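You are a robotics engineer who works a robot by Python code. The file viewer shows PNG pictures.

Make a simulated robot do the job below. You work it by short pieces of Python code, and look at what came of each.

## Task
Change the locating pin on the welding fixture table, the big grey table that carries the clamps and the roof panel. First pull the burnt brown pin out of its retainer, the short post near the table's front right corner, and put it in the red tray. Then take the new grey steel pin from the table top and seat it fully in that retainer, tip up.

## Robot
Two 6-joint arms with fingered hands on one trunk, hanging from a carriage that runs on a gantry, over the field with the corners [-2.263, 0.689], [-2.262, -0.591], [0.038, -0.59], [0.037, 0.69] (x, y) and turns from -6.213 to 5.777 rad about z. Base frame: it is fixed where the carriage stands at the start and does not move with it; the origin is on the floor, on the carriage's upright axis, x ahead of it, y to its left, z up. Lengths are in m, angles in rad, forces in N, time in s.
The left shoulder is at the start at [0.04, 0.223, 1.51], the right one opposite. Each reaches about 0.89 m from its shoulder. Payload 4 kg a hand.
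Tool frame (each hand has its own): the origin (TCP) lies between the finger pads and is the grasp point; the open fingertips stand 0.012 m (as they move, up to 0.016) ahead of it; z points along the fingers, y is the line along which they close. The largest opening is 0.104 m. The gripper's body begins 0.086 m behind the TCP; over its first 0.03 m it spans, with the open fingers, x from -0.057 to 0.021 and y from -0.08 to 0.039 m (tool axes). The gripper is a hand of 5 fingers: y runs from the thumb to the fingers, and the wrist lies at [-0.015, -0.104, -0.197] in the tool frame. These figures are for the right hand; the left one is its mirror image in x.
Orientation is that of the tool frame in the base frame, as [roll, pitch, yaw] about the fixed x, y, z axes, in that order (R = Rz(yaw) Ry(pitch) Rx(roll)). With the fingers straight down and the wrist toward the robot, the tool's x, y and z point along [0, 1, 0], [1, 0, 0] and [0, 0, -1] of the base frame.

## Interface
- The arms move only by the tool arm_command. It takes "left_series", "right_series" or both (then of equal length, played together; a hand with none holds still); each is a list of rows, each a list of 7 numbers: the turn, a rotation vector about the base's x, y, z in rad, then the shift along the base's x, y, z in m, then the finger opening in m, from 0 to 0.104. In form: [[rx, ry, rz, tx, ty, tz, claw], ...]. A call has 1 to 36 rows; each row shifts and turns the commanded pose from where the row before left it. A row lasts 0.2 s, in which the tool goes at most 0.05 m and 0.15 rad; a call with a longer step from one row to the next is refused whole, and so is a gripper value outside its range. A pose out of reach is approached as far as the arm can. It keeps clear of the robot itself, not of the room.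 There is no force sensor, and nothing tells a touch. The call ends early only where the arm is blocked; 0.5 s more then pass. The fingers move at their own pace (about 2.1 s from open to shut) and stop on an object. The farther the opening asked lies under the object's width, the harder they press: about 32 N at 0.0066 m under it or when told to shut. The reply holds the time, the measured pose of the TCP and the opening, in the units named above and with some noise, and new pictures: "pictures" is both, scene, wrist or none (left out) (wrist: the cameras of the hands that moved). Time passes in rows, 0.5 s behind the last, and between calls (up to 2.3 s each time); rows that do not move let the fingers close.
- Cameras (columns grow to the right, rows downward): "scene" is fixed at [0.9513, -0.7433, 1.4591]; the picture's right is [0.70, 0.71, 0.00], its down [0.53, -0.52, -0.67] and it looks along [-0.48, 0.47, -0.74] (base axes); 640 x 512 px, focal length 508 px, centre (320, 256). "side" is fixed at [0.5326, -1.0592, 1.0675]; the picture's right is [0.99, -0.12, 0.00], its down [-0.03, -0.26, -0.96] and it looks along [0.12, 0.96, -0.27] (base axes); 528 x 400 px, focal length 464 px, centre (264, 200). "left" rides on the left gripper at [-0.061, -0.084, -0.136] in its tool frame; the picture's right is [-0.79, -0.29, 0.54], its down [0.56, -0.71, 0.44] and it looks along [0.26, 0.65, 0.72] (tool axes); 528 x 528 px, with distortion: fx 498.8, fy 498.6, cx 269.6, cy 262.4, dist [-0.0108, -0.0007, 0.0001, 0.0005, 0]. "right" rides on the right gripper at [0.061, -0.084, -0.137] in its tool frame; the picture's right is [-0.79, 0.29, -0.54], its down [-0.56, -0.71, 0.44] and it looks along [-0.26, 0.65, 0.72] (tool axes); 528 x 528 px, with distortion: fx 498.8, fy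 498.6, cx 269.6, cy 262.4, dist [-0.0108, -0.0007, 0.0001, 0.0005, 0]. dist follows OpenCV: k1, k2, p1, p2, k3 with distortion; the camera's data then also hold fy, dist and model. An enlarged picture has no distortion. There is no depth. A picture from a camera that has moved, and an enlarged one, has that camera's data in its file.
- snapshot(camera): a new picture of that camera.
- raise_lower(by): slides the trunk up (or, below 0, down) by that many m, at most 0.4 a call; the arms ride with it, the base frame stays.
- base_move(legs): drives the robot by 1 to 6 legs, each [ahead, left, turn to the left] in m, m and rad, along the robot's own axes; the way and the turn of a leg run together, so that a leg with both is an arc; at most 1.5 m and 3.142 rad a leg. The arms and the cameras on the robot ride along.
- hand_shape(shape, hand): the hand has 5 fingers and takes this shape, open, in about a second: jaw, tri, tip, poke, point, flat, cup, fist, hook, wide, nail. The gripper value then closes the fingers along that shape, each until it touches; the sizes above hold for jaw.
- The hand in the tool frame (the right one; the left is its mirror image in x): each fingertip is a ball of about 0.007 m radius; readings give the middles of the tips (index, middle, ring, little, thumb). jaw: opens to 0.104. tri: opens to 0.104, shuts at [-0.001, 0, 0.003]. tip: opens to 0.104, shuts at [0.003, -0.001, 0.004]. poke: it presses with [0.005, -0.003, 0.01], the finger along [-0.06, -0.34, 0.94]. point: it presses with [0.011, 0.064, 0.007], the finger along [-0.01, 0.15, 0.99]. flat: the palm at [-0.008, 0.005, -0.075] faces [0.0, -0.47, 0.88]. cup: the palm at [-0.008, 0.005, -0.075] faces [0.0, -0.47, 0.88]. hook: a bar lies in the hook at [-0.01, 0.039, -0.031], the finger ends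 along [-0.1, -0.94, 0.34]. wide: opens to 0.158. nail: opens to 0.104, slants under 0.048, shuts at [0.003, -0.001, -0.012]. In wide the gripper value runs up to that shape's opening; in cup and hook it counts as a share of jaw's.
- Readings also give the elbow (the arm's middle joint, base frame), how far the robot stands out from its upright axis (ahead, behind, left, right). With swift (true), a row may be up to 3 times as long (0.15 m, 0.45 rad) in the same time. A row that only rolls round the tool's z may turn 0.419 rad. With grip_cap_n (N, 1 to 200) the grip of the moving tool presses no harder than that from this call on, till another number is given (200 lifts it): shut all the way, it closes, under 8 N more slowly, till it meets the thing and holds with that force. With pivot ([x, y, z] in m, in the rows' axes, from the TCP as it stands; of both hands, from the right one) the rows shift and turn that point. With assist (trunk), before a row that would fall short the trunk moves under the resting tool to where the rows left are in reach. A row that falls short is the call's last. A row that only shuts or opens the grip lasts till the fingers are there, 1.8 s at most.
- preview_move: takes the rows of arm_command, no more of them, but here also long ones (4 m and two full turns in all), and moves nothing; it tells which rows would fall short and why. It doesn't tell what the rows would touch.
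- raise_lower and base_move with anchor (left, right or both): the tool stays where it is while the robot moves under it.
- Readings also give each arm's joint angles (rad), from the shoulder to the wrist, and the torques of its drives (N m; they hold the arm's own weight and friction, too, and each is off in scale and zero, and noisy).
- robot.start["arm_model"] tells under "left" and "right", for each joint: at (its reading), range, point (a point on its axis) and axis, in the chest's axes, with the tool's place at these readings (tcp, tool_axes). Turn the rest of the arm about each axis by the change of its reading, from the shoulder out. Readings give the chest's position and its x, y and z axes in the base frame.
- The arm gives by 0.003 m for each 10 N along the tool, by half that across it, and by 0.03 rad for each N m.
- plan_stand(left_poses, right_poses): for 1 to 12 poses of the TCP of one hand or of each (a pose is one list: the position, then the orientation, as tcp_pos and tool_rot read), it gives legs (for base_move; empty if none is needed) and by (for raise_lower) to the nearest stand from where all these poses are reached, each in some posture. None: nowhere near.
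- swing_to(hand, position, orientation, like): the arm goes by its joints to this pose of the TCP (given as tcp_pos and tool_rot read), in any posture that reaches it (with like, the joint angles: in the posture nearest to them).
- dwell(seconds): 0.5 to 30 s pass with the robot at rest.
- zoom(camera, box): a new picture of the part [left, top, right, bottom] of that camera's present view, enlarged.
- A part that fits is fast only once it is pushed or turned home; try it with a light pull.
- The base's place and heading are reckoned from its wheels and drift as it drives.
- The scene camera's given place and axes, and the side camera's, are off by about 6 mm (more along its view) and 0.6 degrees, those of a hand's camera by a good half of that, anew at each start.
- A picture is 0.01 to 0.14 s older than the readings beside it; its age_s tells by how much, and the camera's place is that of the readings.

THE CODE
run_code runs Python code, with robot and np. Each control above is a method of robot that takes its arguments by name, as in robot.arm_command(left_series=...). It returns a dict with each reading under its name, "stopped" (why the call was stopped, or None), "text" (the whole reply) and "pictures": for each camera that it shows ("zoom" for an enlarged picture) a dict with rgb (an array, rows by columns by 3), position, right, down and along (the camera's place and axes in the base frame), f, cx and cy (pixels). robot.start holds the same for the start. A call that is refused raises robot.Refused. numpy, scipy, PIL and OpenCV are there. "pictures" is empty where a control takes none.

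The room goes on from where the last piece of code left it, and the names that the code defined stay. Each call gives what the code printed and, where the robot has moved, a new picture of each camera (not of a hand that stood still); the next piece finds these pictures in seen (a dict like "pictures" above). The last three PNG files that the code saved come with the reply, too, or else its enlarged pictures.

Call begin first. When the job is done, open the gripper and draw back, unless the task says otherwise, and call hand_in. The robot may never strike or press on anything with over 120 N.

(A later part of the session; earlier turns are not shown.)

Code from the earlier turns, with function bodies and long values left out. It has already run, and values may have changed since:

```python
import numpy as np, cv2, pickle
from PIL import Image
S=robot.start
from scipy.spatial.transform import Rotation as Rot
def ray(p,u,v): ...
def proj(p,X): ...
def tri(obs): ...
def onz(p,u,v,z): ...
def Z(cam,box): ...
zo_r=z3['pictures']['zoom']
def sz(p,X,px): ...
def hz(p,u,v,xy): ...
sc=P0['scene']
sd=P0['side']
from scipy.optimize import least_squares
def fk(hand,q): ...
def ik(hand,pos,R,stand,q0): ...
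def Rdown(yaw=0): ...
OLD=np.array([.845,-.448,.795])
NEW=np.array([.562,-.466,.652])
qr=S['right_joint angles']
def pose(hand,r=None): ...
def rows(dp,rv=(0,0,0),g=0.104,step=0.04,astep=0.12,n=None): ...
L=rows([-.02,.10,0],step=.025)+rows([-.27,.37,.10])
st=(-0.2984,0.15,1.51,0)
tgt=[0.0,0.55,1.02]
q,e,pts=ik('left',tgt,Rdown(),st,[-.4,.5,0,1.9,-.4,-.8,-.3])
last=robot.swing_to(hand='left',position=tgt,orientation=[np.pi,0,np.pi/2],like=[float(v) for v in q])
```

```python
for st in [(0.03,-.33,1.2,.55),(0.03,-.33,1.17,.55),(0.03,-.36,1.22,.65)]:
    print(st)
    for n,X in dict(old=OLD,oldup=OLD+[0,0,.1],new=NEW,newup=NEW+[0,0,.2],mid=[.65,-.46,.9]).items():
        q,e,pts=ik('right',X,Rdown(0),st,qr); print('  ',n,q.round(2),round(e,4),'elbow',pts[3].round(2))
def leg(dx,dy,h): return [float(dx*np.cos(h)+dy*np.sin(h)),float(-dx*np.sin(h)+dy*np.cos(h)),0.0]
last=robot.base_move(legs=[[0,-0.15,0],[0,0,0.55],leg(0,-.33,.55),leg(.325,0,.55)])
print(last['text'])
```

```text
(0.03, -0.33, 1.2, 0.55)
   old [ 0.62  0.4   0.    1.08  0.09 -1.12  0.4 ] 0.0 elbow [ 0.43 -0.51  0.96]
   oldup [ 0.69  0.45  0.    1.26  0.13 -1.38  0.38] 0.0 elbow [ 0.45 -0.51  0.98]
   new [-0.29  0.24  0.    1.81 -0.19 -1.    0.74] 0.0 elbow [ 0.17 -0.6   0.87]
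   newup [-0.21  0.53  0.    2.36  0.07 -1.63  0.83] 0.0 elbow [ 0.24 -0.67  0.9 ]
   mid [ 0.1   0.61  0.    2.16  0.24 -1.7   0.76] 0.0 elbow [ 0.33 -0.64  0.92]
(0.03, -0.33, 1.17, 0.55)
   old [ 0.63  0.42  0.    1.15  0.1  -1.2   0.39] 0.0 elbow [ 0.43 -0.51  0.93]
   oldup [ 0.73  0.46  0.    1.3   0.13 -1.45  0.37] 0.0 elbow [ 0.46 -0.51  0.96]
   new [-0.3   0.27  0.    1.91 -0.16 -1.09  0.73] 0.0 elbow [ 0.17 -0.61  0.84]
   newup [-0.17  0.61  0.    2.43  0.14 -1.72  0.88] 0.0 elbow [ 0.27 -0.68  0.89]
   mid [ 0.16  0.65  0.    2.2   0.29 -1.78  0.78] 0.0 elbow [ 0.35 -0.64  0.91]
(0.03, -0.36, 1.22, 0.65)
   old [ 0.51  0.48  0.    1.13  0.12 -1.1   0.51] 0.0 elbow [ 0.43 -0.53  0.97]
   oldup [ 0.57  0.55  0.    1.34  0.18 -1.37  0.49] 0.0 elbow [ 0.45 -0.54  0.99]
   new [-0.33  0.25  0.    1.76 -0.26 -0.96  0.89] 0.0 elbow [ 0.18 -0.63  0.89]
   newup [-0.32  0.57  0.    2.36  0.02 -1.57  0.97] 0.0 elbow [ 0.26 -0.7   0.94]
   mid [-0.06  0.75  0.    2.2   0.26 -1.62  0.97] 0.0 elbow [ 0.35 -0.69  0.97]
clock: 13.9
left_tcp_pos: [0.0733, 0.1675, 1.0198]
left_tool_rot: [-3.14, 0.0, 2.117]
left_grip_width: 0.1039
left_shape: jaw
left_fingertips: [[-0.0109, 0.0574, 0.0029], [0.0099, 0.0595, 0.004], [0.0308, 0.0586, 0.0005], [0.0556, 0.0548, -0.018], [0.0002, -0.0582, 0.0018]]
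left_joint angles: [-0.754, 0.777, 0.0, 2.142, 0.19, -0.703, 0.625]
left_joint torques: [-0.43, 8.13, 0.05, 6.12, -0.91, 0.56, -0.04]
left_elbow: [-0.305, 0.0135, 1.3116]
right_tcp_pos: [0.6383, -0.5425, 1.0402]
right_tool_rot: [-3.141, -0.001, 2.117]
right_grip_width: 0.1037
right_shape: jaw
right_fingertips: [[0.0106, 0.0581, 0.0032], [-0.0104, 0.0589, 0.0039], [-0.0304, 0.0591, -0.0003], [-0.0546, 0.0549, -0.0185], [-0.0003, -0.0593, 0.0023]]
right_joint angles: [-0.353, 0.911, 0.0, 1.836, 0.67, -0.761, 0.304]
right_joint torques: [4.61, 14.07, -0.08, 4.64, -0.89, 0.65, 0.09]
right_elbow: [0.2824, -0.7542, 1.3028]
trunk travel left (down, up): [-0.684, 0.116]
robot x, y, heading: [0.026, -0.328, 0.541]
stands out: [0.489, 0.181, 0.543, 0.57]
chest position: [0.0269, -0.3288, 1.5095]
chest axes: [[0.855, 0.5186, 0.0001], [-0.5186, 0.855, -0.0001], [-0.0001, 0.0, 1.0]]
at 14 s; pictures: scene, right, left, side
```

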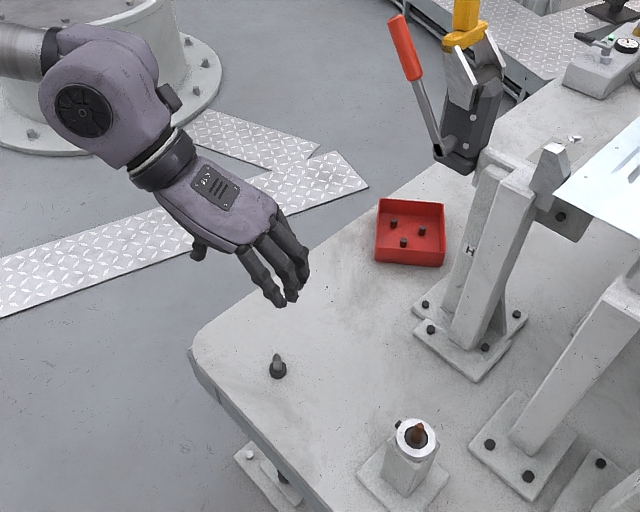

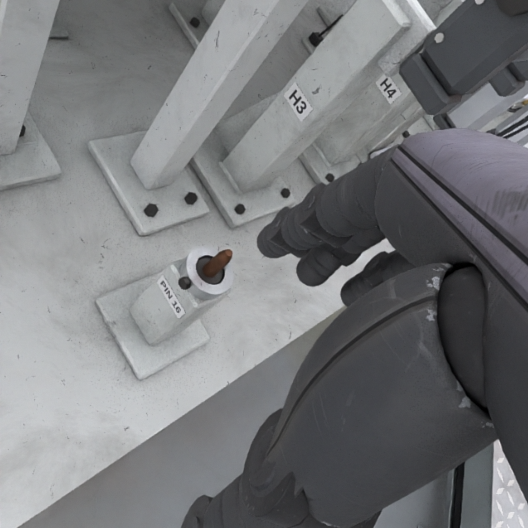

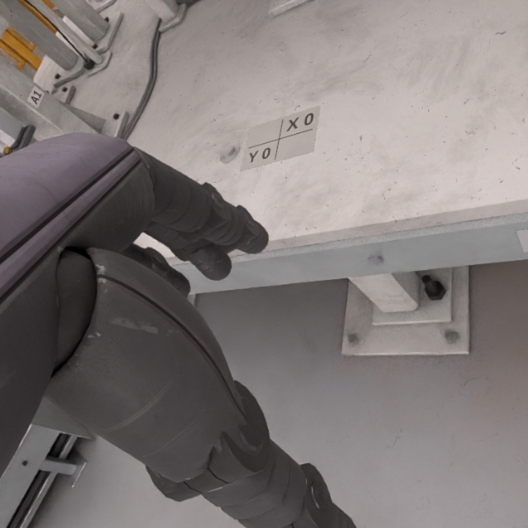

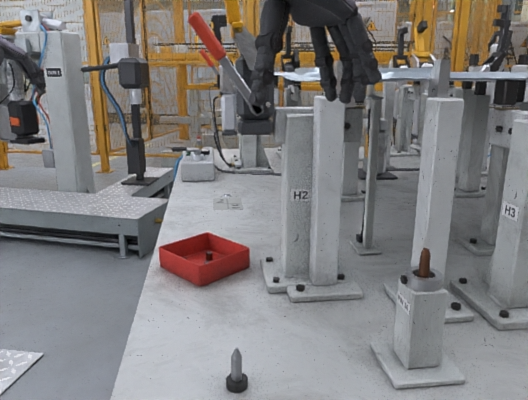

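```python
def brief(r,hand='right'):
    print('t',r['clock'],'stopped',r['stopped'],'pos',r[hand+'_tcp_pos'],'rot',r[hand+'_tool_rot'],'w',r[hand+'_grip_width'],'chest',r['chest position'])
    print('  q',r[hand+'_joint angles'],'tau',r[hand+'_joint torques'])
G=0.104
def go(pos=None,R=None,g=None,step=.03,astep=.1,extra=0,hand='right',**kw):
    global last,G
    p0,R0=pose(hand)
    if g is not None: G=g
    dp=np.zeros(3) if pos is None else np.array(pos)-p0
    rv=np.zeros(3) if R is None else Rot.from_matrix(R@R0.T).as_rotvec()
    rr=rows(dp,rv,G,step,astep)+[[0,0,0,0,0,0,G]]*extra
    last=robot.arm_command(**{hand+'_series':rr},**kw); brief(last,hand); return last
def rel(dp,rv=(0,0,0),g=None,step=.03,astep=.1,extra=0,hand='right',**kw):
    global last,G
    if g is not None: G=g
    rr=rows(dp,rv,G,step,astep)+[[0,0,0,0,0,0,G]]*extra
    last=robot.arm_command(**{hand+'_series':rr},**kw); brief(last,hand); return last
last=robot.raise_lower(by=-0.12); brief(last)
go([.72,-.49,.92],Rdown(0))
last=robot.raise_lower(by=-0.18,anchor='right'); brief(last)
last=robot.hand_shape(shape='tri',hand='right'); print(last['text'])
```

```text
t 15.9 stopped None pos [0.6394, -0.5415, 0.9217] rot [-3.141, -0.001, 2.117] w 0.1037 chest [0.0275, -0.329, 1.3927]
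  q [-0.351, 0.908, 0.0, 1.833, 0.67, -0.763, 0.3] tau [4.94, 13.69, -0.18, 4.42, -0.9, 0.48, 0.01]
t 17.5 stopped None pos [0.7204, -0.4912, 0.9187] rot [3.14, -0.004, 1.571] w 0.1037 chest [0.0274, -0.3292, 1.3927]
  q [0.108, 0.476, 0.0, 1.56, 0.127, -1.119, 0.606] tau [10.32, 10.2, -0.47, 6.54, -1.21, 0.55, 0.03]
t 20.7 stopped None pos [0.7199, -0.4909, 0.9206] rot [3.14, -0.004, 1.573] w 0.1037 chest [0.0274, -0.3303, 1.2119]
  q [0.239, 0.714, 0.0, 1.92, 0.361, -1.576, 0.686] tau [10.55, 11.71, -0.29, 5.32, -1.15, 0.58, 0.01]
clock: 21.6
left_tcp_pos: [0.0742, 0.1668, 0.7201]
left_tool_rot: [-3.138, 0.002, 2.117]
left_grip_width: 0.1039
left_shape: jaw
left_fingertips: [[-0.0109, 0.0574, 0.0029], [0.0099, 0.0595, 0.004], [0.0308, 0.0586, 0.0005], [0.0556, 0.0548, -0.018], [0.0002, -0.0582, 0.0018]]
left_joint angles: [-0.754, 0.778, 0.0, 2.142, 0.19, -0.702, 0.627]
left_joint torques: [-0.09, 7.72, 0.08, 5.77, -0.91, 0.61, 0.08]
left_elbow: [-0.3023, 0.0123, 1.0105]
right_tcp_pos: [0.7193, -0.4903, 0.9202]
right_tool_rot: [3.14, -0.004, 1.573]
right_grip_width: 0.1038
right_shape: tri
right_fingertips: [[0.0106, 0.0581, 0.0032], [-0.0104, 0.0589, 0.0039], [-0.0257, -0.0081, -0.0504], [-0.0422, -0.0099, -0.0568], [-0.0003, -0.0593, 0.0023]]
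right_joint angles: [0.237, 0.712, 0.0, 1.92, 0.36, -1.574, 0.686]
right_joint torques: [10.75, 11.81, -0.41, 5.35, -1.1, 0.5, 0.05]
right_elbow: [0.371, -0.6442, 0.9646]
trunk travel left (down, up): [-0.384, 0.416]
robot x, y, heading: [0.0275, -0.3295, 0.543]
stands out: [0.575, 0.181, 0.544, 0.562]
chest position: [0.0275, -0.3304, 1.2119]
chest axes: [[0.855, 0.5186, 0.0], [-0.5186, 0.855, 0.0], [0.0, 0.0, 1.0]]
at 22 s; pictures: scene, right, left, side
```

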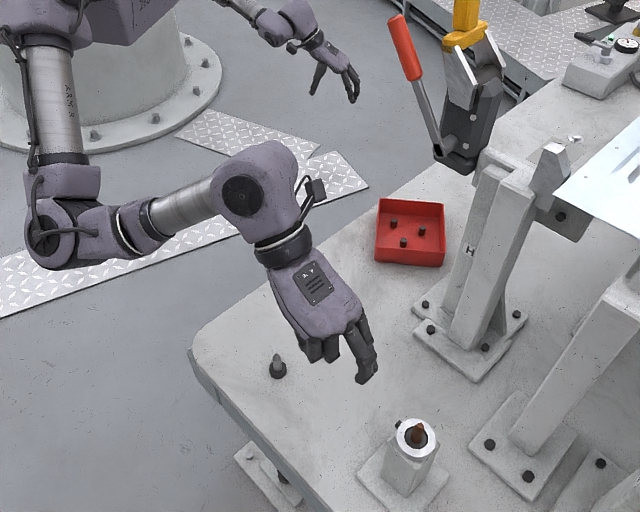

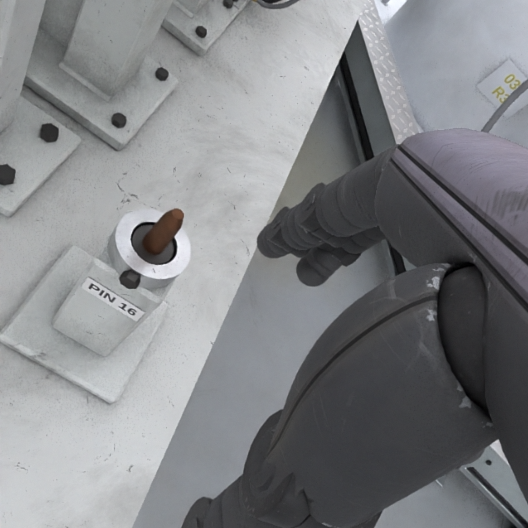

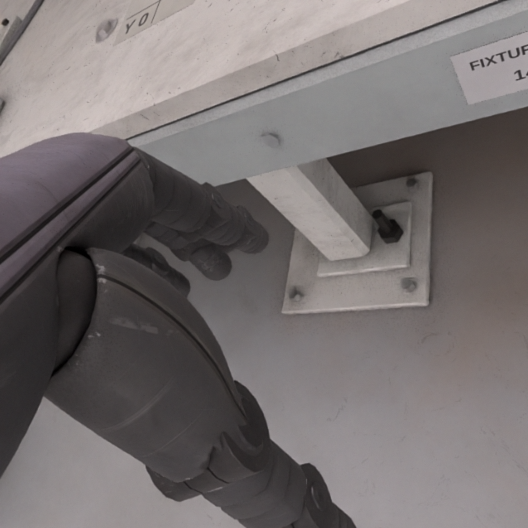

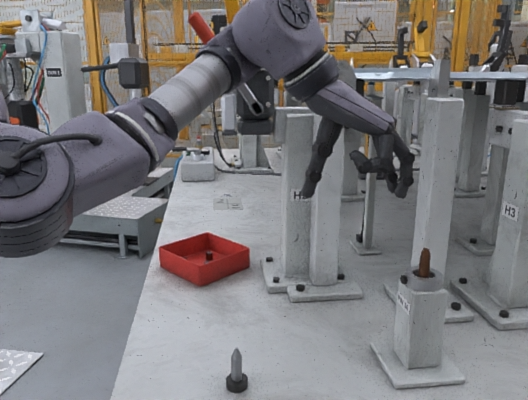

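```python
def zat(cam,X,half=44):
    p=robot.snapshot(camera=cam)['pictures'][cam]
    u,v=proj(p,X); H,W=p['rgb'].shape[:2]
    hw=half; hh=half*H/W
    u=min(max(u,hw),W-hw); v=min(max(v,hh),H-hh)
    return Z(cam,[int(round(u-hw)),int(round(v-hh)),int(round(u+hw)),int(round(v+hh))])
V=[]
V.append((zat('right',OLD,66),pose('right')))
go([.80,-.42,.90],Rdown(0),g=0.05,extra=2)
V.append((zat('right',OLD,88),pose('right')))
go([.845,-.448,.86],Rdown(0),extra=1)
V.append((zat('right',OLD,110),pose('right')))
print(last['right_fingertips'])
```

```text
t 23.3 stopped None pos [0.8007, -0.4197, 0.8986] rot [-3.14, 0.004, 1.566] w 0.0493 chest [0.0275, -0.3303, 1.2119]
  q [0.593, 0.38, 0.0, 1.449, 0.056, -1.471, 0.438] tau [16.18, 8.37, -0.25, 6.81, -0.99, 0.6, 0.11]
t 24.4 stopped None pos [0.8455, -0.4476, 0.8609] rot [-3.141, -0.003, 1.575] w 0.0495 chest [0.0275, -0.3303, 1.2119]
  q [0.661, 0.422, 0.0, 1.175, 0.113, -1.26, 0.377] tau [17.22, 8.13, -0.17, 7.46, -1.06, 0.67, 0.04]
[[0.0084, 0.0316, 0.0039], [-0.0098, 0.0322, 0.0046], [-0.0262, -0.0073, -0.0549], [-0.042, -0.0095, -0.0625], [-0.0006, -0.0333, 0.0033]]
at 24 s; pictures: scene, right, side, 029_zoom.png, 032_zoom.png, 035_zoom.png
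```

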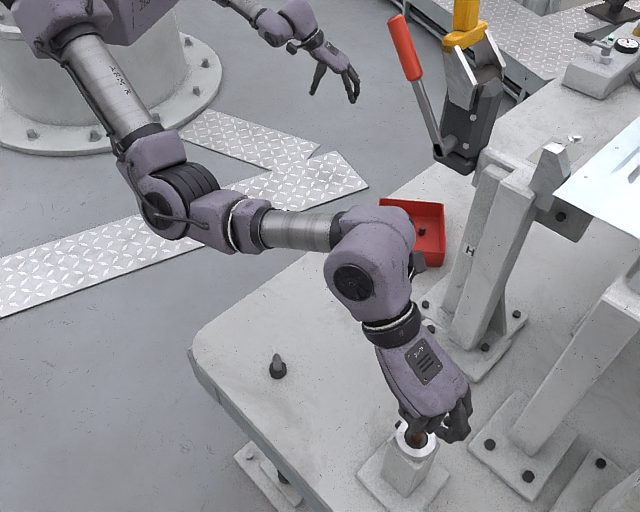

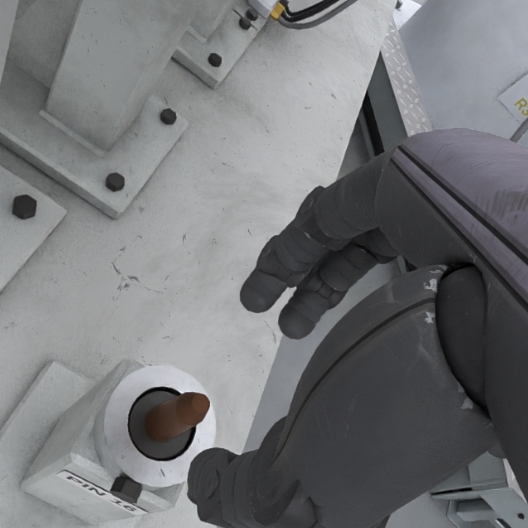

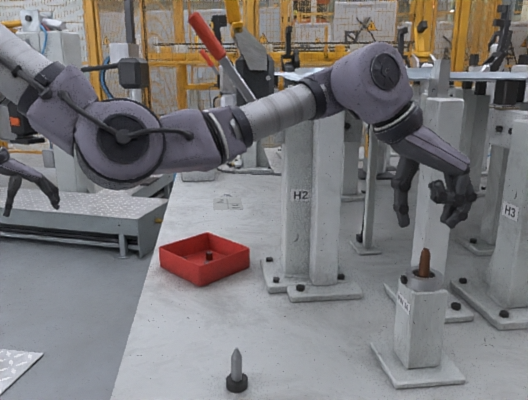

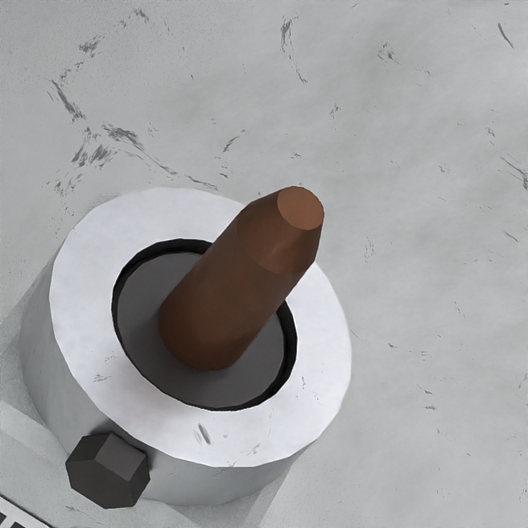

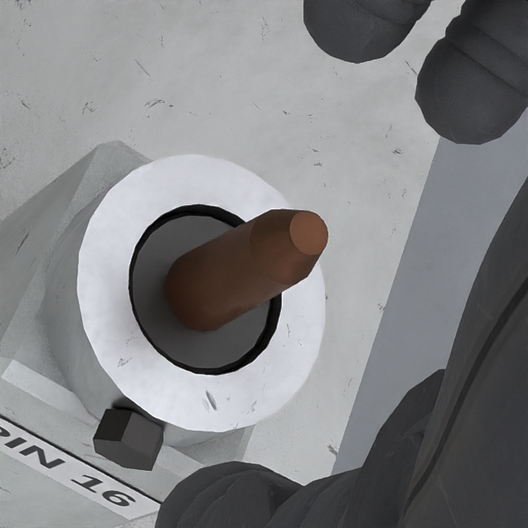

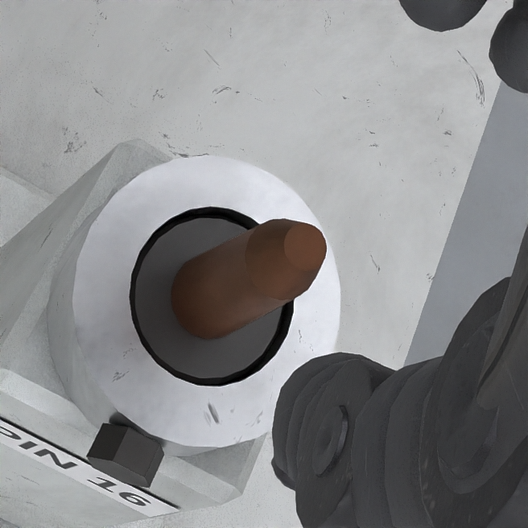

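```python
tips=[(300,208),(308,233),(305,245)]; ctr=[(204,324),(205,290),(212,296)]
print(tri([(V[i][0],*tips[i]) for i in range(3)]))
print(tri([(V[i][0],*ctr[i]) for i in range(3)]))
print(tri([(V[i][0],*tips[i]) for i in range(3)]+[(zo_r,370,77)]))
for i in range(3): print(onz(V[i][0],*tips[i],.815),onz(V[i][0],*ctr[i],.775))
def mark(p,Xs,name,col=(0,255,0),r=3):
    im=p['rgb'].copy()
    for X in Xs:
        u,v=proj(p,X); cv2.circle(im,(int(round(u)),int(round(v))),r,col,1)
    Image.fromarray(im).save(name)
def ftips(r=None):
    r=r or last; p,R=pose('right',r); return np.array(r['right_fingertips'])@R.T+p
zs=Z('side',[370,180,490,290]); mark(zs,ftips(),'a.png')
zr=Z('right',[160,250,400,528]); mark(zr,ftips(),'b.png')
```

```text
(array([ 0.8435, -0.4466,  0.8141]), [0.0005049449851293506, 0.0006116420304841594, 0.000647931449360244])
(array([ 0.8425, -0.446 ,  0.776 ]), [0.00043703218724948546, 0.0007488619518493475, 0.0006976823923489713])
(array([ 0.8421, -0.4457,  0.8166]), [0.0010460450424753976, 0.0006758574468245458, 0.0006581035424951608, 0.0007150655639891573])
[ 0.8423 -0.4462  0.815 ] [ 0.8428 -0.4458  0.775 ]
[ 0.8437 -0.446   0.815 ] [ 0.8437 -0.4461  0.775 ]
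[ 0.843  -0.4469  0.815 ] [ 0.8425 -0.4469  0.775 ]
at 24 s; pictures: a.png, b.png
```

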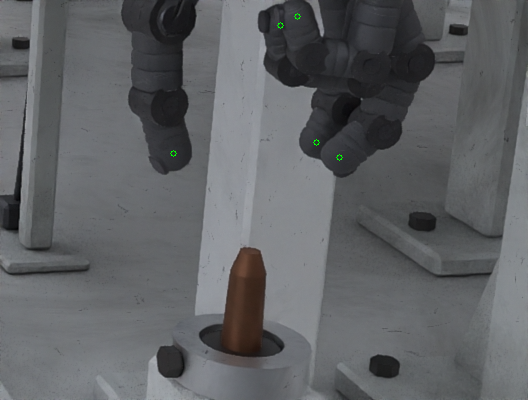

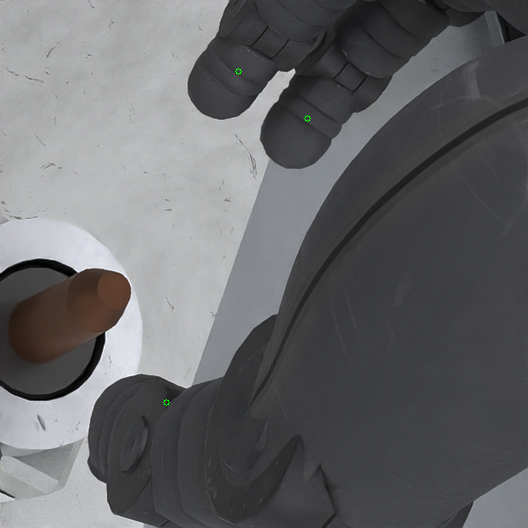

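```python
CV=[]
def grab():
    r=robot.dwell(seconds=0.5); r2=robot.snapshot(camera='right'); p=r2['pictures']['right']
    CV.append(dict(p=p,pose=pose('right',r),r2=r2,side=robot.snapshot(camera='side')['pictures']['side'],ft=ftips(r)))
grab()
print([k for k in CV[0]['r2'].keys()])
def Rt(yaw,ry=0,rx=0): return Rot.from_euler('x',rx).as_matrix()@Rot.from_euler('y',ry).as_matrix()@Rdown(yaw)
for X,R in [([.82,-.46,.87],Rt(.6)),([.80,-.44,.87],Rt(-.45)),([.80,-.45,.87],Rt(0,-.3)),([.78,-.44,.87],Rt(0,.25)),([.80,-.45,.87],Rt(0,0,.3)),([.80,-.46,.87],Rt(0.2,0,-.25)),([.77,-.46,.9],Rt(0))]:
    go(X,R); grab()
Image.fromarray(np.vstack([np.hstack([c['p']['rgb'][::2,::2] for c in CV[:4]]),np.hstack([c['p']['rgb'][::2,::2] for c in CV[4:]])])).save('a.png')
```

```text
['stopped', 'text', 'taken', 'pictures']
t 26.6 stopped None pos [0.8192, -0.46, 0.8706] rot [3.141, 0.008, 2.165] w 0.0495 chest [0.0275, -0.3304, 1.2119]
  q [0.578, 0.604, 0.0, 1.311, 0.656, -1.295, -0.201] tau [15.88, 12.03, -0.25, 6.75, -0.52, 0.58, 0.04]
t 29.6 stopped None pos [0.7994, -0.4414, 0.8679] rot [-3.138, -0.004, 1.126] w 0.0495 chest [0.0274, -0.3302, 1.2119]
  q [0.6, 0.316, 0.0, 1.314, -0.215, -1.499, 0.834] tau [17.05, 7.16, -0.36, 6.93, -1.14, 0.39, 0.05]
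t 31.7 stopped None pos [0.8, -0.45, 0.8704] rot [2.836, 0.003, 1.57] w 0.0495 chest [0.0273, -0.3304, 1.2119]
  q [0.312, 0.436, 0.0, 1.595, -0.07, -1.093, 0.599] tau [13.24, 10.11, -0.11, 6.72, -1.04, 0.71, 0.17]
t 33.8 stopped None pos [0.7798, -0.4388, 0.8697] rot [-2.887, 0.0, 1.57] w 0.0495 chest [0.0275, -0.3303, 1.2119]
  q [0.656, 0.422, 0.0, 1.304, 0.202, -1.62, 0.393] tau [17.36, 8.23, 0.06, 6.76, -1.0, 0.32, 0.04]
t 35.5 stopped None pos [0.8013, -0.4494, 0.8702] rot [-3.141, -0.298, 1.573] w 0.0495 chest [0.0275, -0.3303, 1.2119]
  q [0.41, 0.614, 0.0, 1.506, 0.51, -1.232, 0.602] tau [13.53, 12.09, -0.18, 6.71, -0.75, 0.77, 0.1]
t 37.6 stopped None pos [0.7997, -0.4628, 0.8702] rot [-3.096, 0.241, 1.775] w 0.0495 chest [0.0275, -0.3304, 1.2119]
  q [0.552, 0.407, 0.0, 1.4, 0.023, -1.421, 0.15] tau [15.92, 8.06, -0.33, 6.47, -1.04, 0.6, 0.11]
t 39.4 stopped None pos [0.7703, -0.4583, 0.9005] rot [-3.141, -0.002, 1.567] w 0.0495 chest [0.0276, -0.3304, 1.2119]
  q [0.442, 0.508, 0.0, 1.644, 0.185, -1.52, 0.51] tau [14.26, 10.02, -0.11, 6.02, -1.01, 0.59, 0.06]
at 40 s; pictures: scene, right, side, a.png
```

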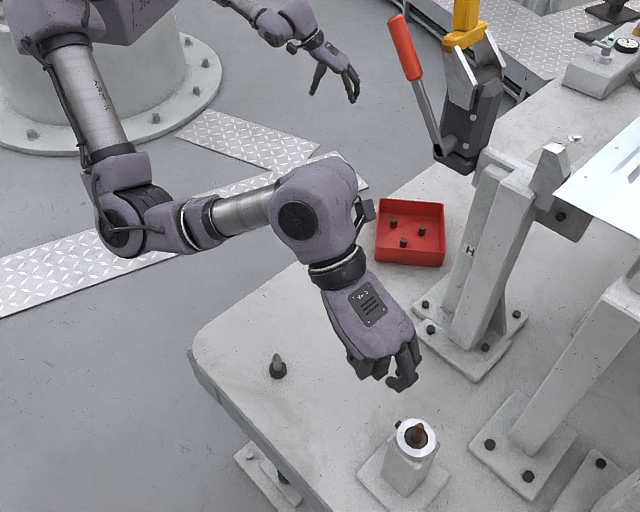

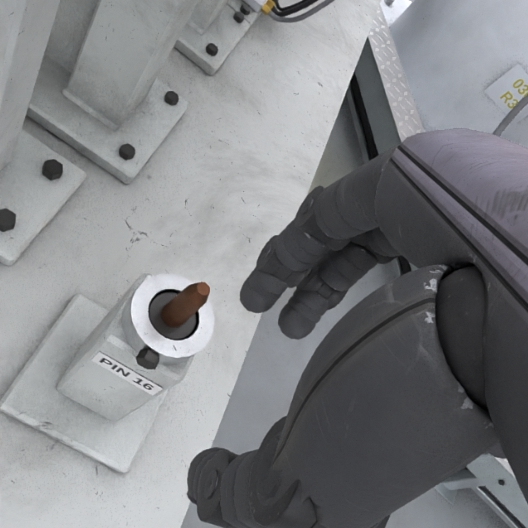

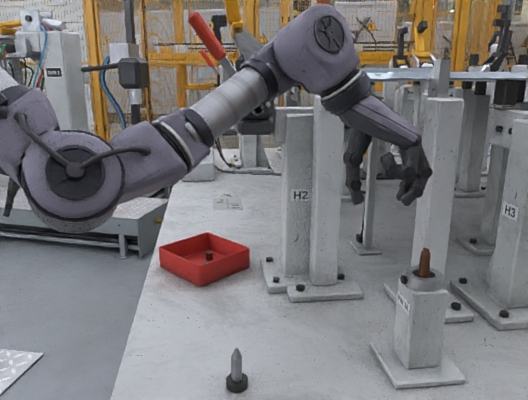

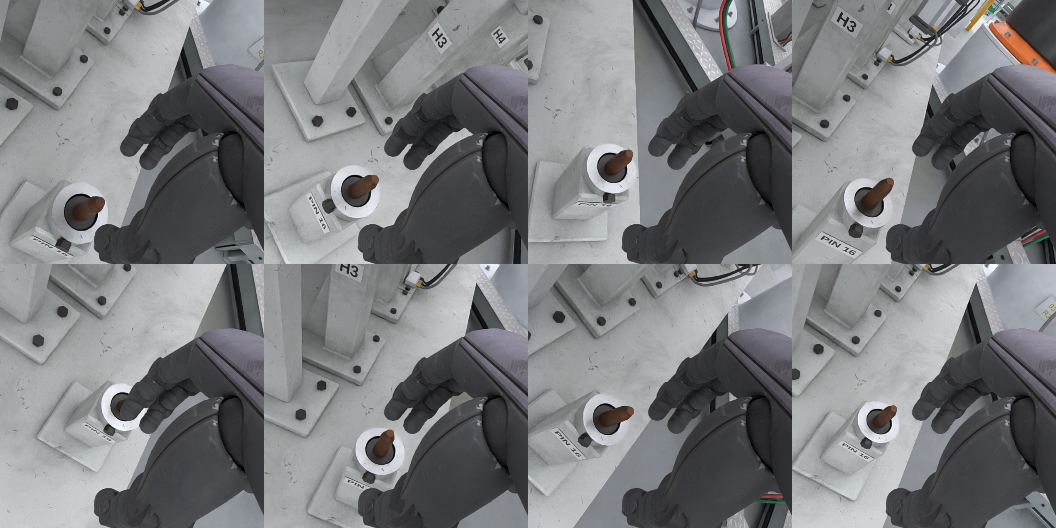

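```python
sift=cv2.SIFT_create(contrastThreshold=0.012)
gs=[cv2.cvtColor(c['p']['rgb'],cv2.COLOR_RGB2GRAY) for c in CV]
mask=np.full((528,528),255,np.uint8)
cv2.fillPoly(mask,[np.array([(528,115),(400,120),(300,175),(230,290),(270,380),(175,450),(175,528),(528,528)])],0)
kd=[sift.detectAndCompute(g,mask) for g in gs]
bf=cv2.BFMatcher(); M=[]
for i in range(8):
    for j in range(i+1,8):
        for m,n in bf.knnMatch(kd[i][1],kd[j][1],k=2):
            if m.distance<.72*n.distance:
                a=kd[i][0][m.queryIdx].pt; b=kd[j][0][m.trainIdx].pt
                a=(a[0]+.25,a[1]+.25); b=(b[0]+.25,b[1]+.25)
                X,e=tri([(CV[i]['p'],*a),(CV[j]['p'],*b)])
                if max(e)<.005 and .55<X[2]<1.0: M.append((i,j,a,b))
print(len(M))
def camM(p): 
    Mx=np.array([p['right'],p['down'],p['along']]).T; u,s,vt=np.linalg.svd(Mx); return u@vt
def loc(p,uv): o,d=ray(p,*uv); return camM(p).T@d
I=np.array([m[0] for m in M]); J=np.array([m[1] for m in M])
A=np.array([loc(CV[m[0]]['p'],m[2]) for m in M]); B=np.array([loc(CV[m[1]]['p'],m[3]) for m in M])
Rs=np.array([camM(c['p']) for c in CV]); Ts=np.array([c['p']['position'] for c in CV])
def res(x):
    dR=Rot.from_rotvec(x[:3]).as_matrix(); e=x[6:].reshape(8,6)
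    R=Rot.from_rotvec(e[:,:3]).as_matrix()@Rs@dR; T=Ts+Rs@x[3:6]+e[:,3:]
    a=np.einsum('nij,nj->ni',R[I],A); b=np.einsum('nij,nj->ni',R[J],B); t=T[J]-T[I]; t/=np.linalg.norm(t,axis=1)[:,None]
    n1=np.cross(t,a); n2=np.cross(t,b)
    r=np.einsum('ni,ni->n',n1,b)/np.sqrt((n1**2).sum(1)+(n2**2).sum(1))*499/0.4
    return r
def full(x):
    r=res(x); r=np.sign(r)*np.sqrt(2*np.log1p(r*r/2)); e=x[6:].reshape(8,6)
    return np.r_[r,x[:3]/.006,x[3:6]/.003,(e[:,:3]/.0015).ravel(),(e[:,3:]/.0004).ravel()]
sol=least_squares(full,np.zeros(54),x_scale=1e-3)
x=sol.x; print(x[:6],np.median(abs(res(np.zeros(54))))*.4,np.median(abs(res(x)))*.4)
print('sd',np.sqrt(np.diag(np.linalg.inv(sol.jac.T@sol.jac)))[:6]); print(x[6:].reshape(8,6))
CAL=x[:6].copy()
def fix(p,cal=None):
    cal=CAL if cal is None else cal
    q=dict(p); R=camM(p); q['position']=np.array(p['position'])+R@cal[3:]; R2=R@Rot.from_rotvec(cal[:3]).as_matrix()
    q['right'],q['down'],q['along']=R2.T; return q
print(tri([(fix(V[i][0]),*tips[i]) for i in range(3)]))
print(tri([(fix(V[i][0]),*ctr[i]) for i in range(3)]))
zr=fix(Z('right',[160,250,400,528])); mark(zr,ftips(),'b.png')
```

```text
1087
[-0.0033  0.0025  0.0024  0.0031 -0.0034  0.0068] 0.9084462395150679 0.30306862440144045
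sd [0.002  0.002  0.0022 0.0006 0.0006 0.0012]
[[-0.0003  0.0009  0.0002 -0.0001  0.0003 -0.0004]
 [ 0.001  -0.0002  0.0011 -0.0006  0.0006 -0.    ]
 [ 0.0008 -0.0001  0.0007 -0.0002  0.0003 -0.0002]
 [ 0.0009 -0.     -0.001   0.     -0.0004 -0.0003]
 [-0.0006  0.0004 -0.0004  0.0002  0.     -0.    ]
 [-0.0004 -0.0012  0.0003  0.0005 -0.0001  0.0001]
 [-0.0007  0.0004 -0.0007  0.0008 -0.0005  0.0004]
 [-0.0004 -0.0004 -0.0007 -0.0005 -0.0002  0.0005]]
(array([ 0.8512, -0.4499,  0.8119]), [0.00025102883998706166, 0.0004587596673166137, 0.00040499728157747676])
(array([ 0.85  , -0.4494,  0.7738]), [0.00017653295963932162, 0.0005997142704433307, 0.000494837942716079])
at 40 s; pictures: b.png
```

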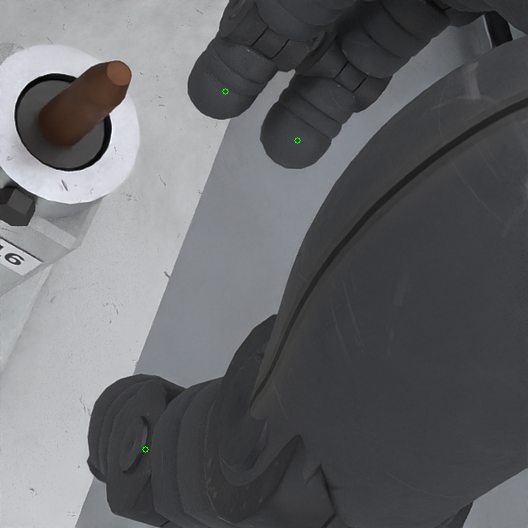

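```python
OLD=np.array([.8505,-.4497,.79])
go([.850,-.4487,.85],Rdown(0),g=0.042,extra=1)
go([.850,-.4487,.792],Rdown(0),step=.012,extra=1)
def look(X,hr=88,hs=44,sc_=True):
    a=fix(zat('right',X,hr)); b=zat('side',X,hs); c=zat('scene',X,54) if sc_ else None
    return a,b,c
a,b,c=look(OLD); print(ftips())
```

```text
t 41.2 stopped None pos [0.8495, -0.4493, 0.8498] rot [-3.139, 0.0, 1.569] w 0.042 chest [0.0272, -0.3305, 1.2119]
  q [0.675, 0.415, 0.0, 1.117, 0.101, -1.218, 0.375] tau [16.98, 8.62, -0.3, 7.31, -1.03, 0.68, 0.14]
t 42.6 stopped None pos [0.8497, -0.4494, 0.7922] rot [-3.141, 0.0, 1.569] w 0.042 chest [0.0274, -0.3304, 1.2119]
  q [0.653, 0.386, 0.0, 0.974, 0.075, -1.052, 0.384] tau [16.9, 8.01, -0.35, 6.97, -1.1, 0.62, 0.1]
[[ 0.8777 -0.4418  0.7881]
 [ 0.8781 -0.4595  0.7884]
 [ 0.8427 -0.476   0.8481]
 [ 0.8398 -0.4911  0.8537]
 [ 0.8203 -0.4487  0.7891]]
at 43 s; pictures: scene, right, side, 075_zoom.png, 077_zoom.png, 079_zoom.png
```

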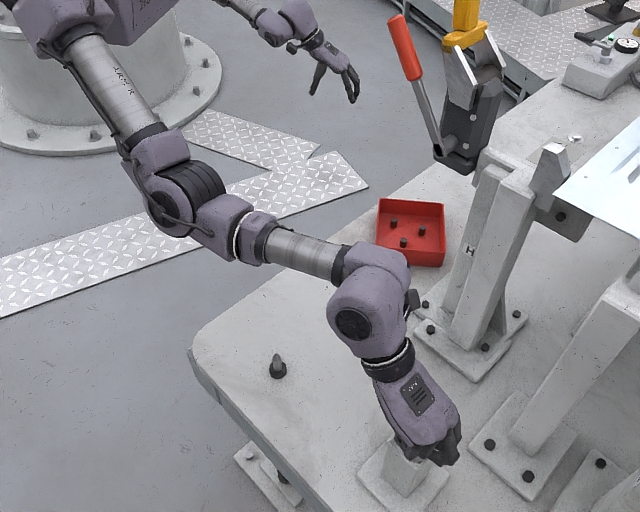

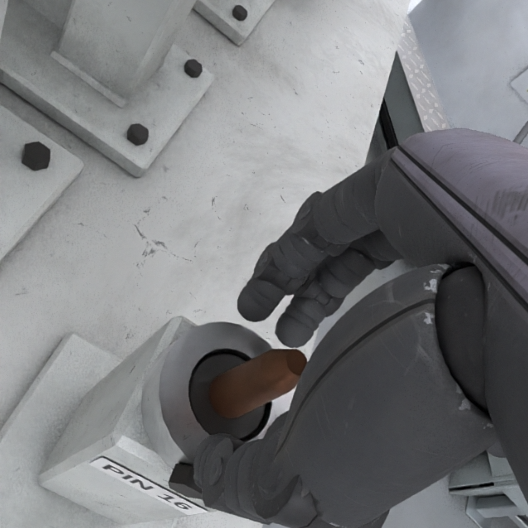

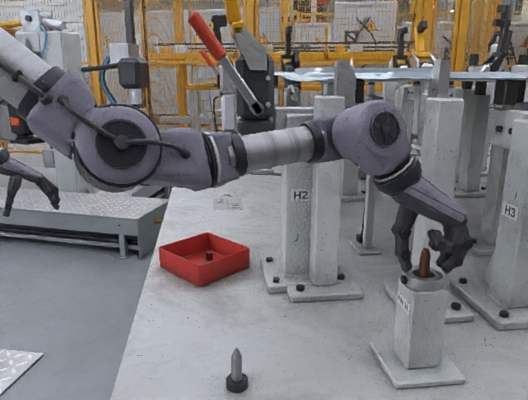

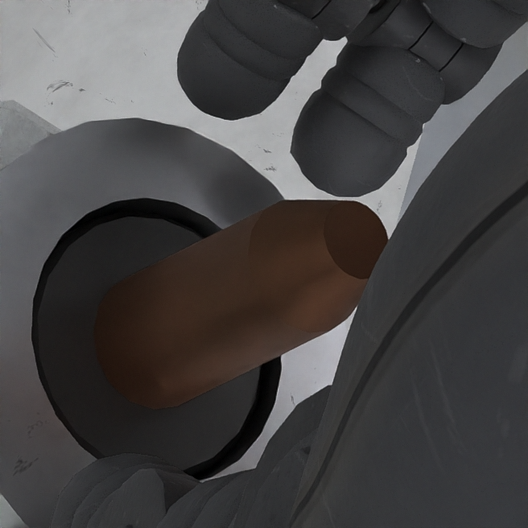

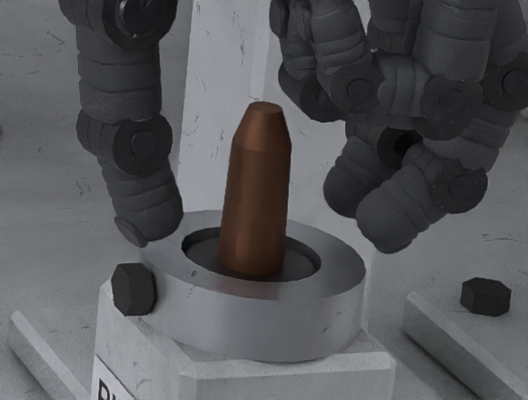

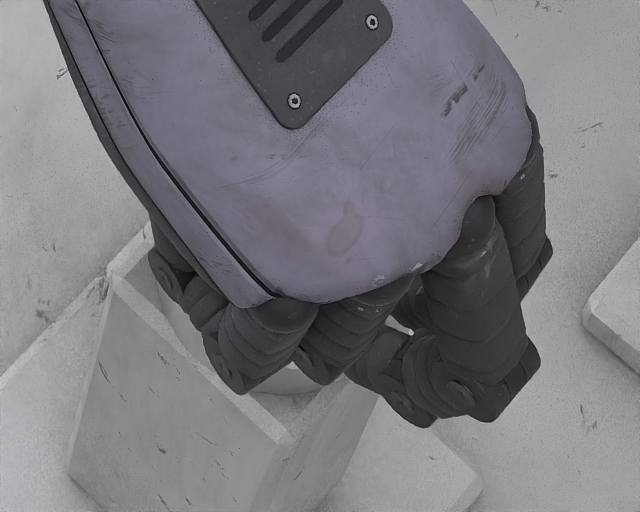

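```python
REF_open=(a,b,pose('right'))
rel([0,0,0],g=0.0,extra=2,grip_cap_n=8)
print(last['right_fingertips'])
a=fix(Z('right',[150,290,340,480])); b=Z('side',[380,230,468,297])
```

```text
t 44.9 stopped None pos [0.8499, -0.4492, 0.7923] rot [3.141, 0.0, 1.578] w 0.0064 chest [0.0274, -0.3304, 1.2119]
  q [0.653, 0.387, 0.0, 0.974, 0.082, -1.051, 0.375] tau [17.17, 8.35, -0.15, 7.45, -1.0, 0.51, 0.06]
[[0.0066, 0.009, 0.0042], [-0.01, 0.0074, 0.0034], [-0.0262, -0.0066, -0.0583], [-0.0405, -0.0087, -0.0645], [-0.0001, -0.0163, 0.0026]]
at 45 s; pictures: scene, right, side, 082_zoom.png, 083_zoom.png
```

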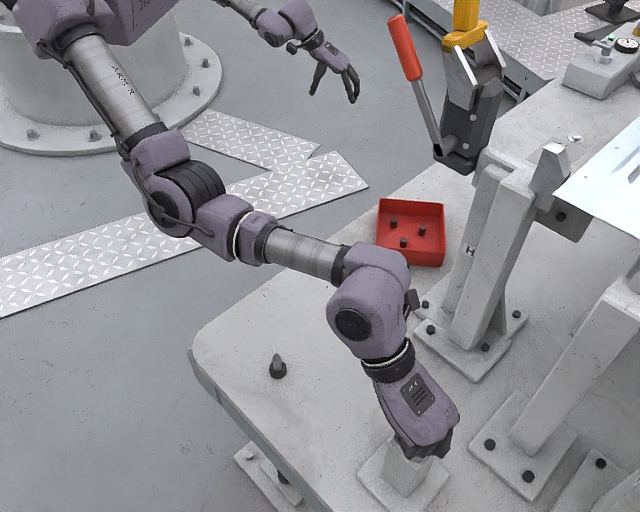

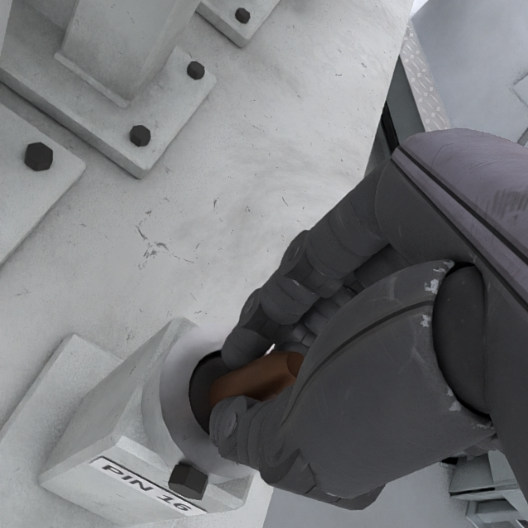

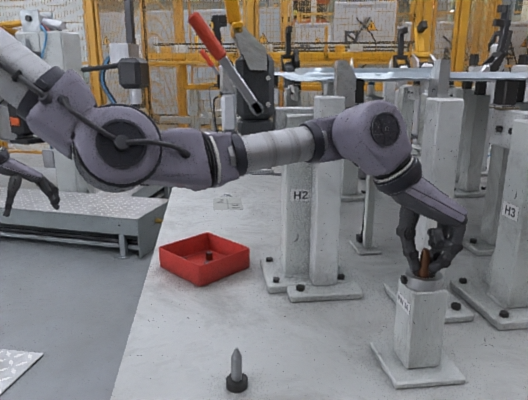

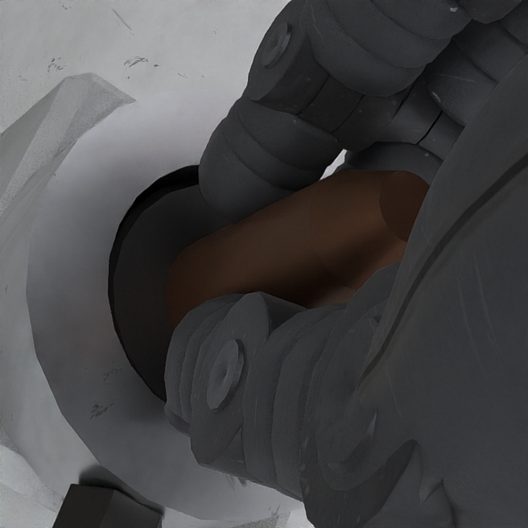

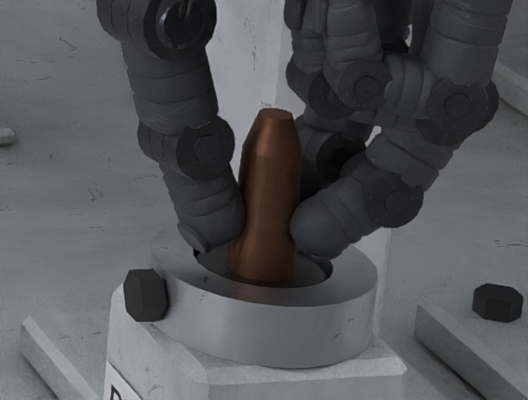

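```python
rel([0,0,0],g=0.0,extra=2,grip_cap_n=25)
print(last['right_fingertips'])
b0=Z('side',[380,230,468,297])
rel([0,0,.006],step=.002,extra=1)
print(last['right_fingertips'])
a=fix(Z('right',[150,290,340,480])); b=Z('side',[380,230,468,297])
```

```text
t 45.8 stopped None pos [0.8501, -0.4493, 0.7925] rot [3.14, 0.0, 1.578] w 0.0052 chest [0.0275, -0.3304, 1.2119]
  q [0.653, 0.387, 0.0, 0.974, 0.082, -1.051, 0.375] tau [17.54, 9.04, 0.19, 7.11, -1.01, 0.51, 0.07]
[[0.0054, 0.007, 0.0043], [-0.0098, 0.0063, 0.0045], [-0.027, -0.0048, -0.0645], [-0.0441, -0.0081, -0.0698], [0.0007, -0.0142, 0.0029]]
t 46.8 stopped None pos [0.851, -0.449, 0.7966] rot [3.141, 0.0, 1.578] w 0.0051 chest [0.0273, -0.3303, 1.2119]
  q [0.654, 0.391, 0.0, 0.99, 0.086, -1.066, 0.374] tau [17.83, 9.34, 0.21, 7.73, -1.07, 0.57, 0.14]
[[0.0054, 0.007, 0.0043], [-0.0098, 0.0063, 0.0045], [-0.027, -0.0048, -0.0645], [-0.0441, -0.0081, -0.0698], [0.0007, -0.0142, 0.0029]]
at 47 s; pictures: scene, right, side, 086_zoom.png, 088_zoom.png, 089_zoom.png
```

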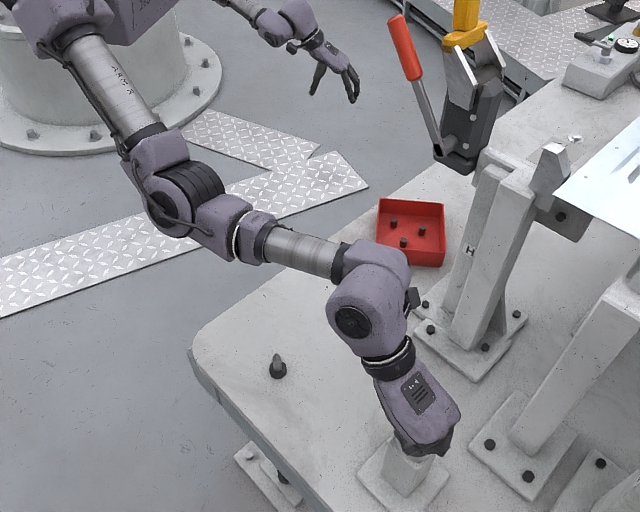

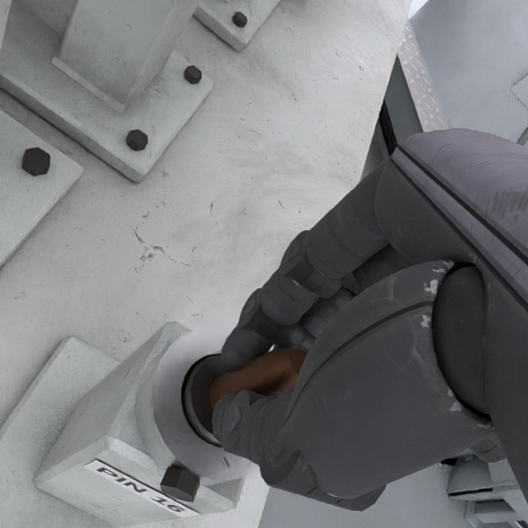

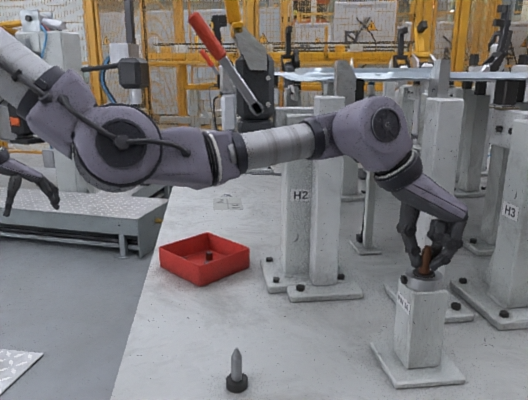

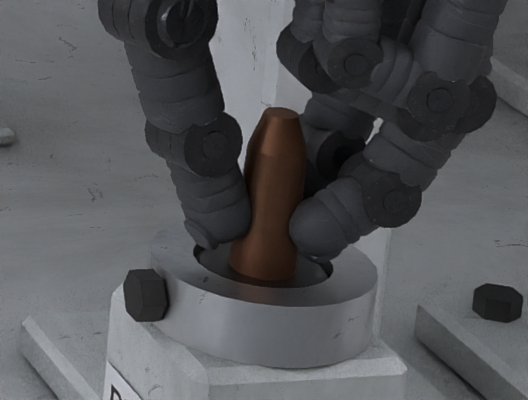

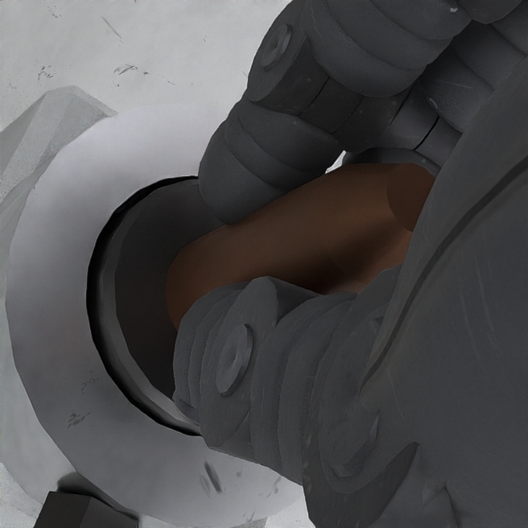

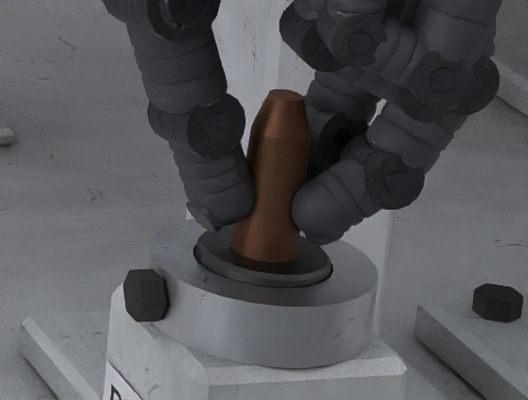

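```python
rel([0,0,.008],step=.002,extra=1)
b0=Z('side',[380,220,468,287])
rel([0,0,.016],step=.004,extra=1)
print(last['right_fingertips'])
a=fix(Z('right',[120,290,340,510])); b=Z('side',[380,220,468,287])
```

```text
t 48.0 stopped None pos [0.8502, -0.4485, 0.8057] rot [3.14, 0.0, 1.578] w 0.002 chest [0.0275, -0.3303, 1.2119]
  q [0.653, 0.394, 0.0, 1.016, 0.089, -1.091, 0.375] tau [18.83, 9.8, -0.3, 7.9, -1.1, 0.42, 0.07]
t 49.1 stopped None pos [0.8521, -0.4488, 0.8215] rot [3.14, 0.0, 1.578] w 0.0021 chest [0.0274, -0.3304, 1.2119]
  q [0.661, 0.401, 0.0, 1.054, 0.094, -1.138, 0.372] tau [18.76, 8.87, -0.36, 7.11, -1.13, 0.6, 0.02]
[[0.0058, 0.0069, 0.0044], [-0.0097, 0.0068, 0.0032], [-0.0271, -0.0047, -0.0661], [-0.0441, -0.0081, -0.0698], [-0.0001, -0.0123, 0.0034]]
at 49 s; pictures: scene, right, side, 092_zoom.png, 094_zoom.png, 095_zoom.png
```

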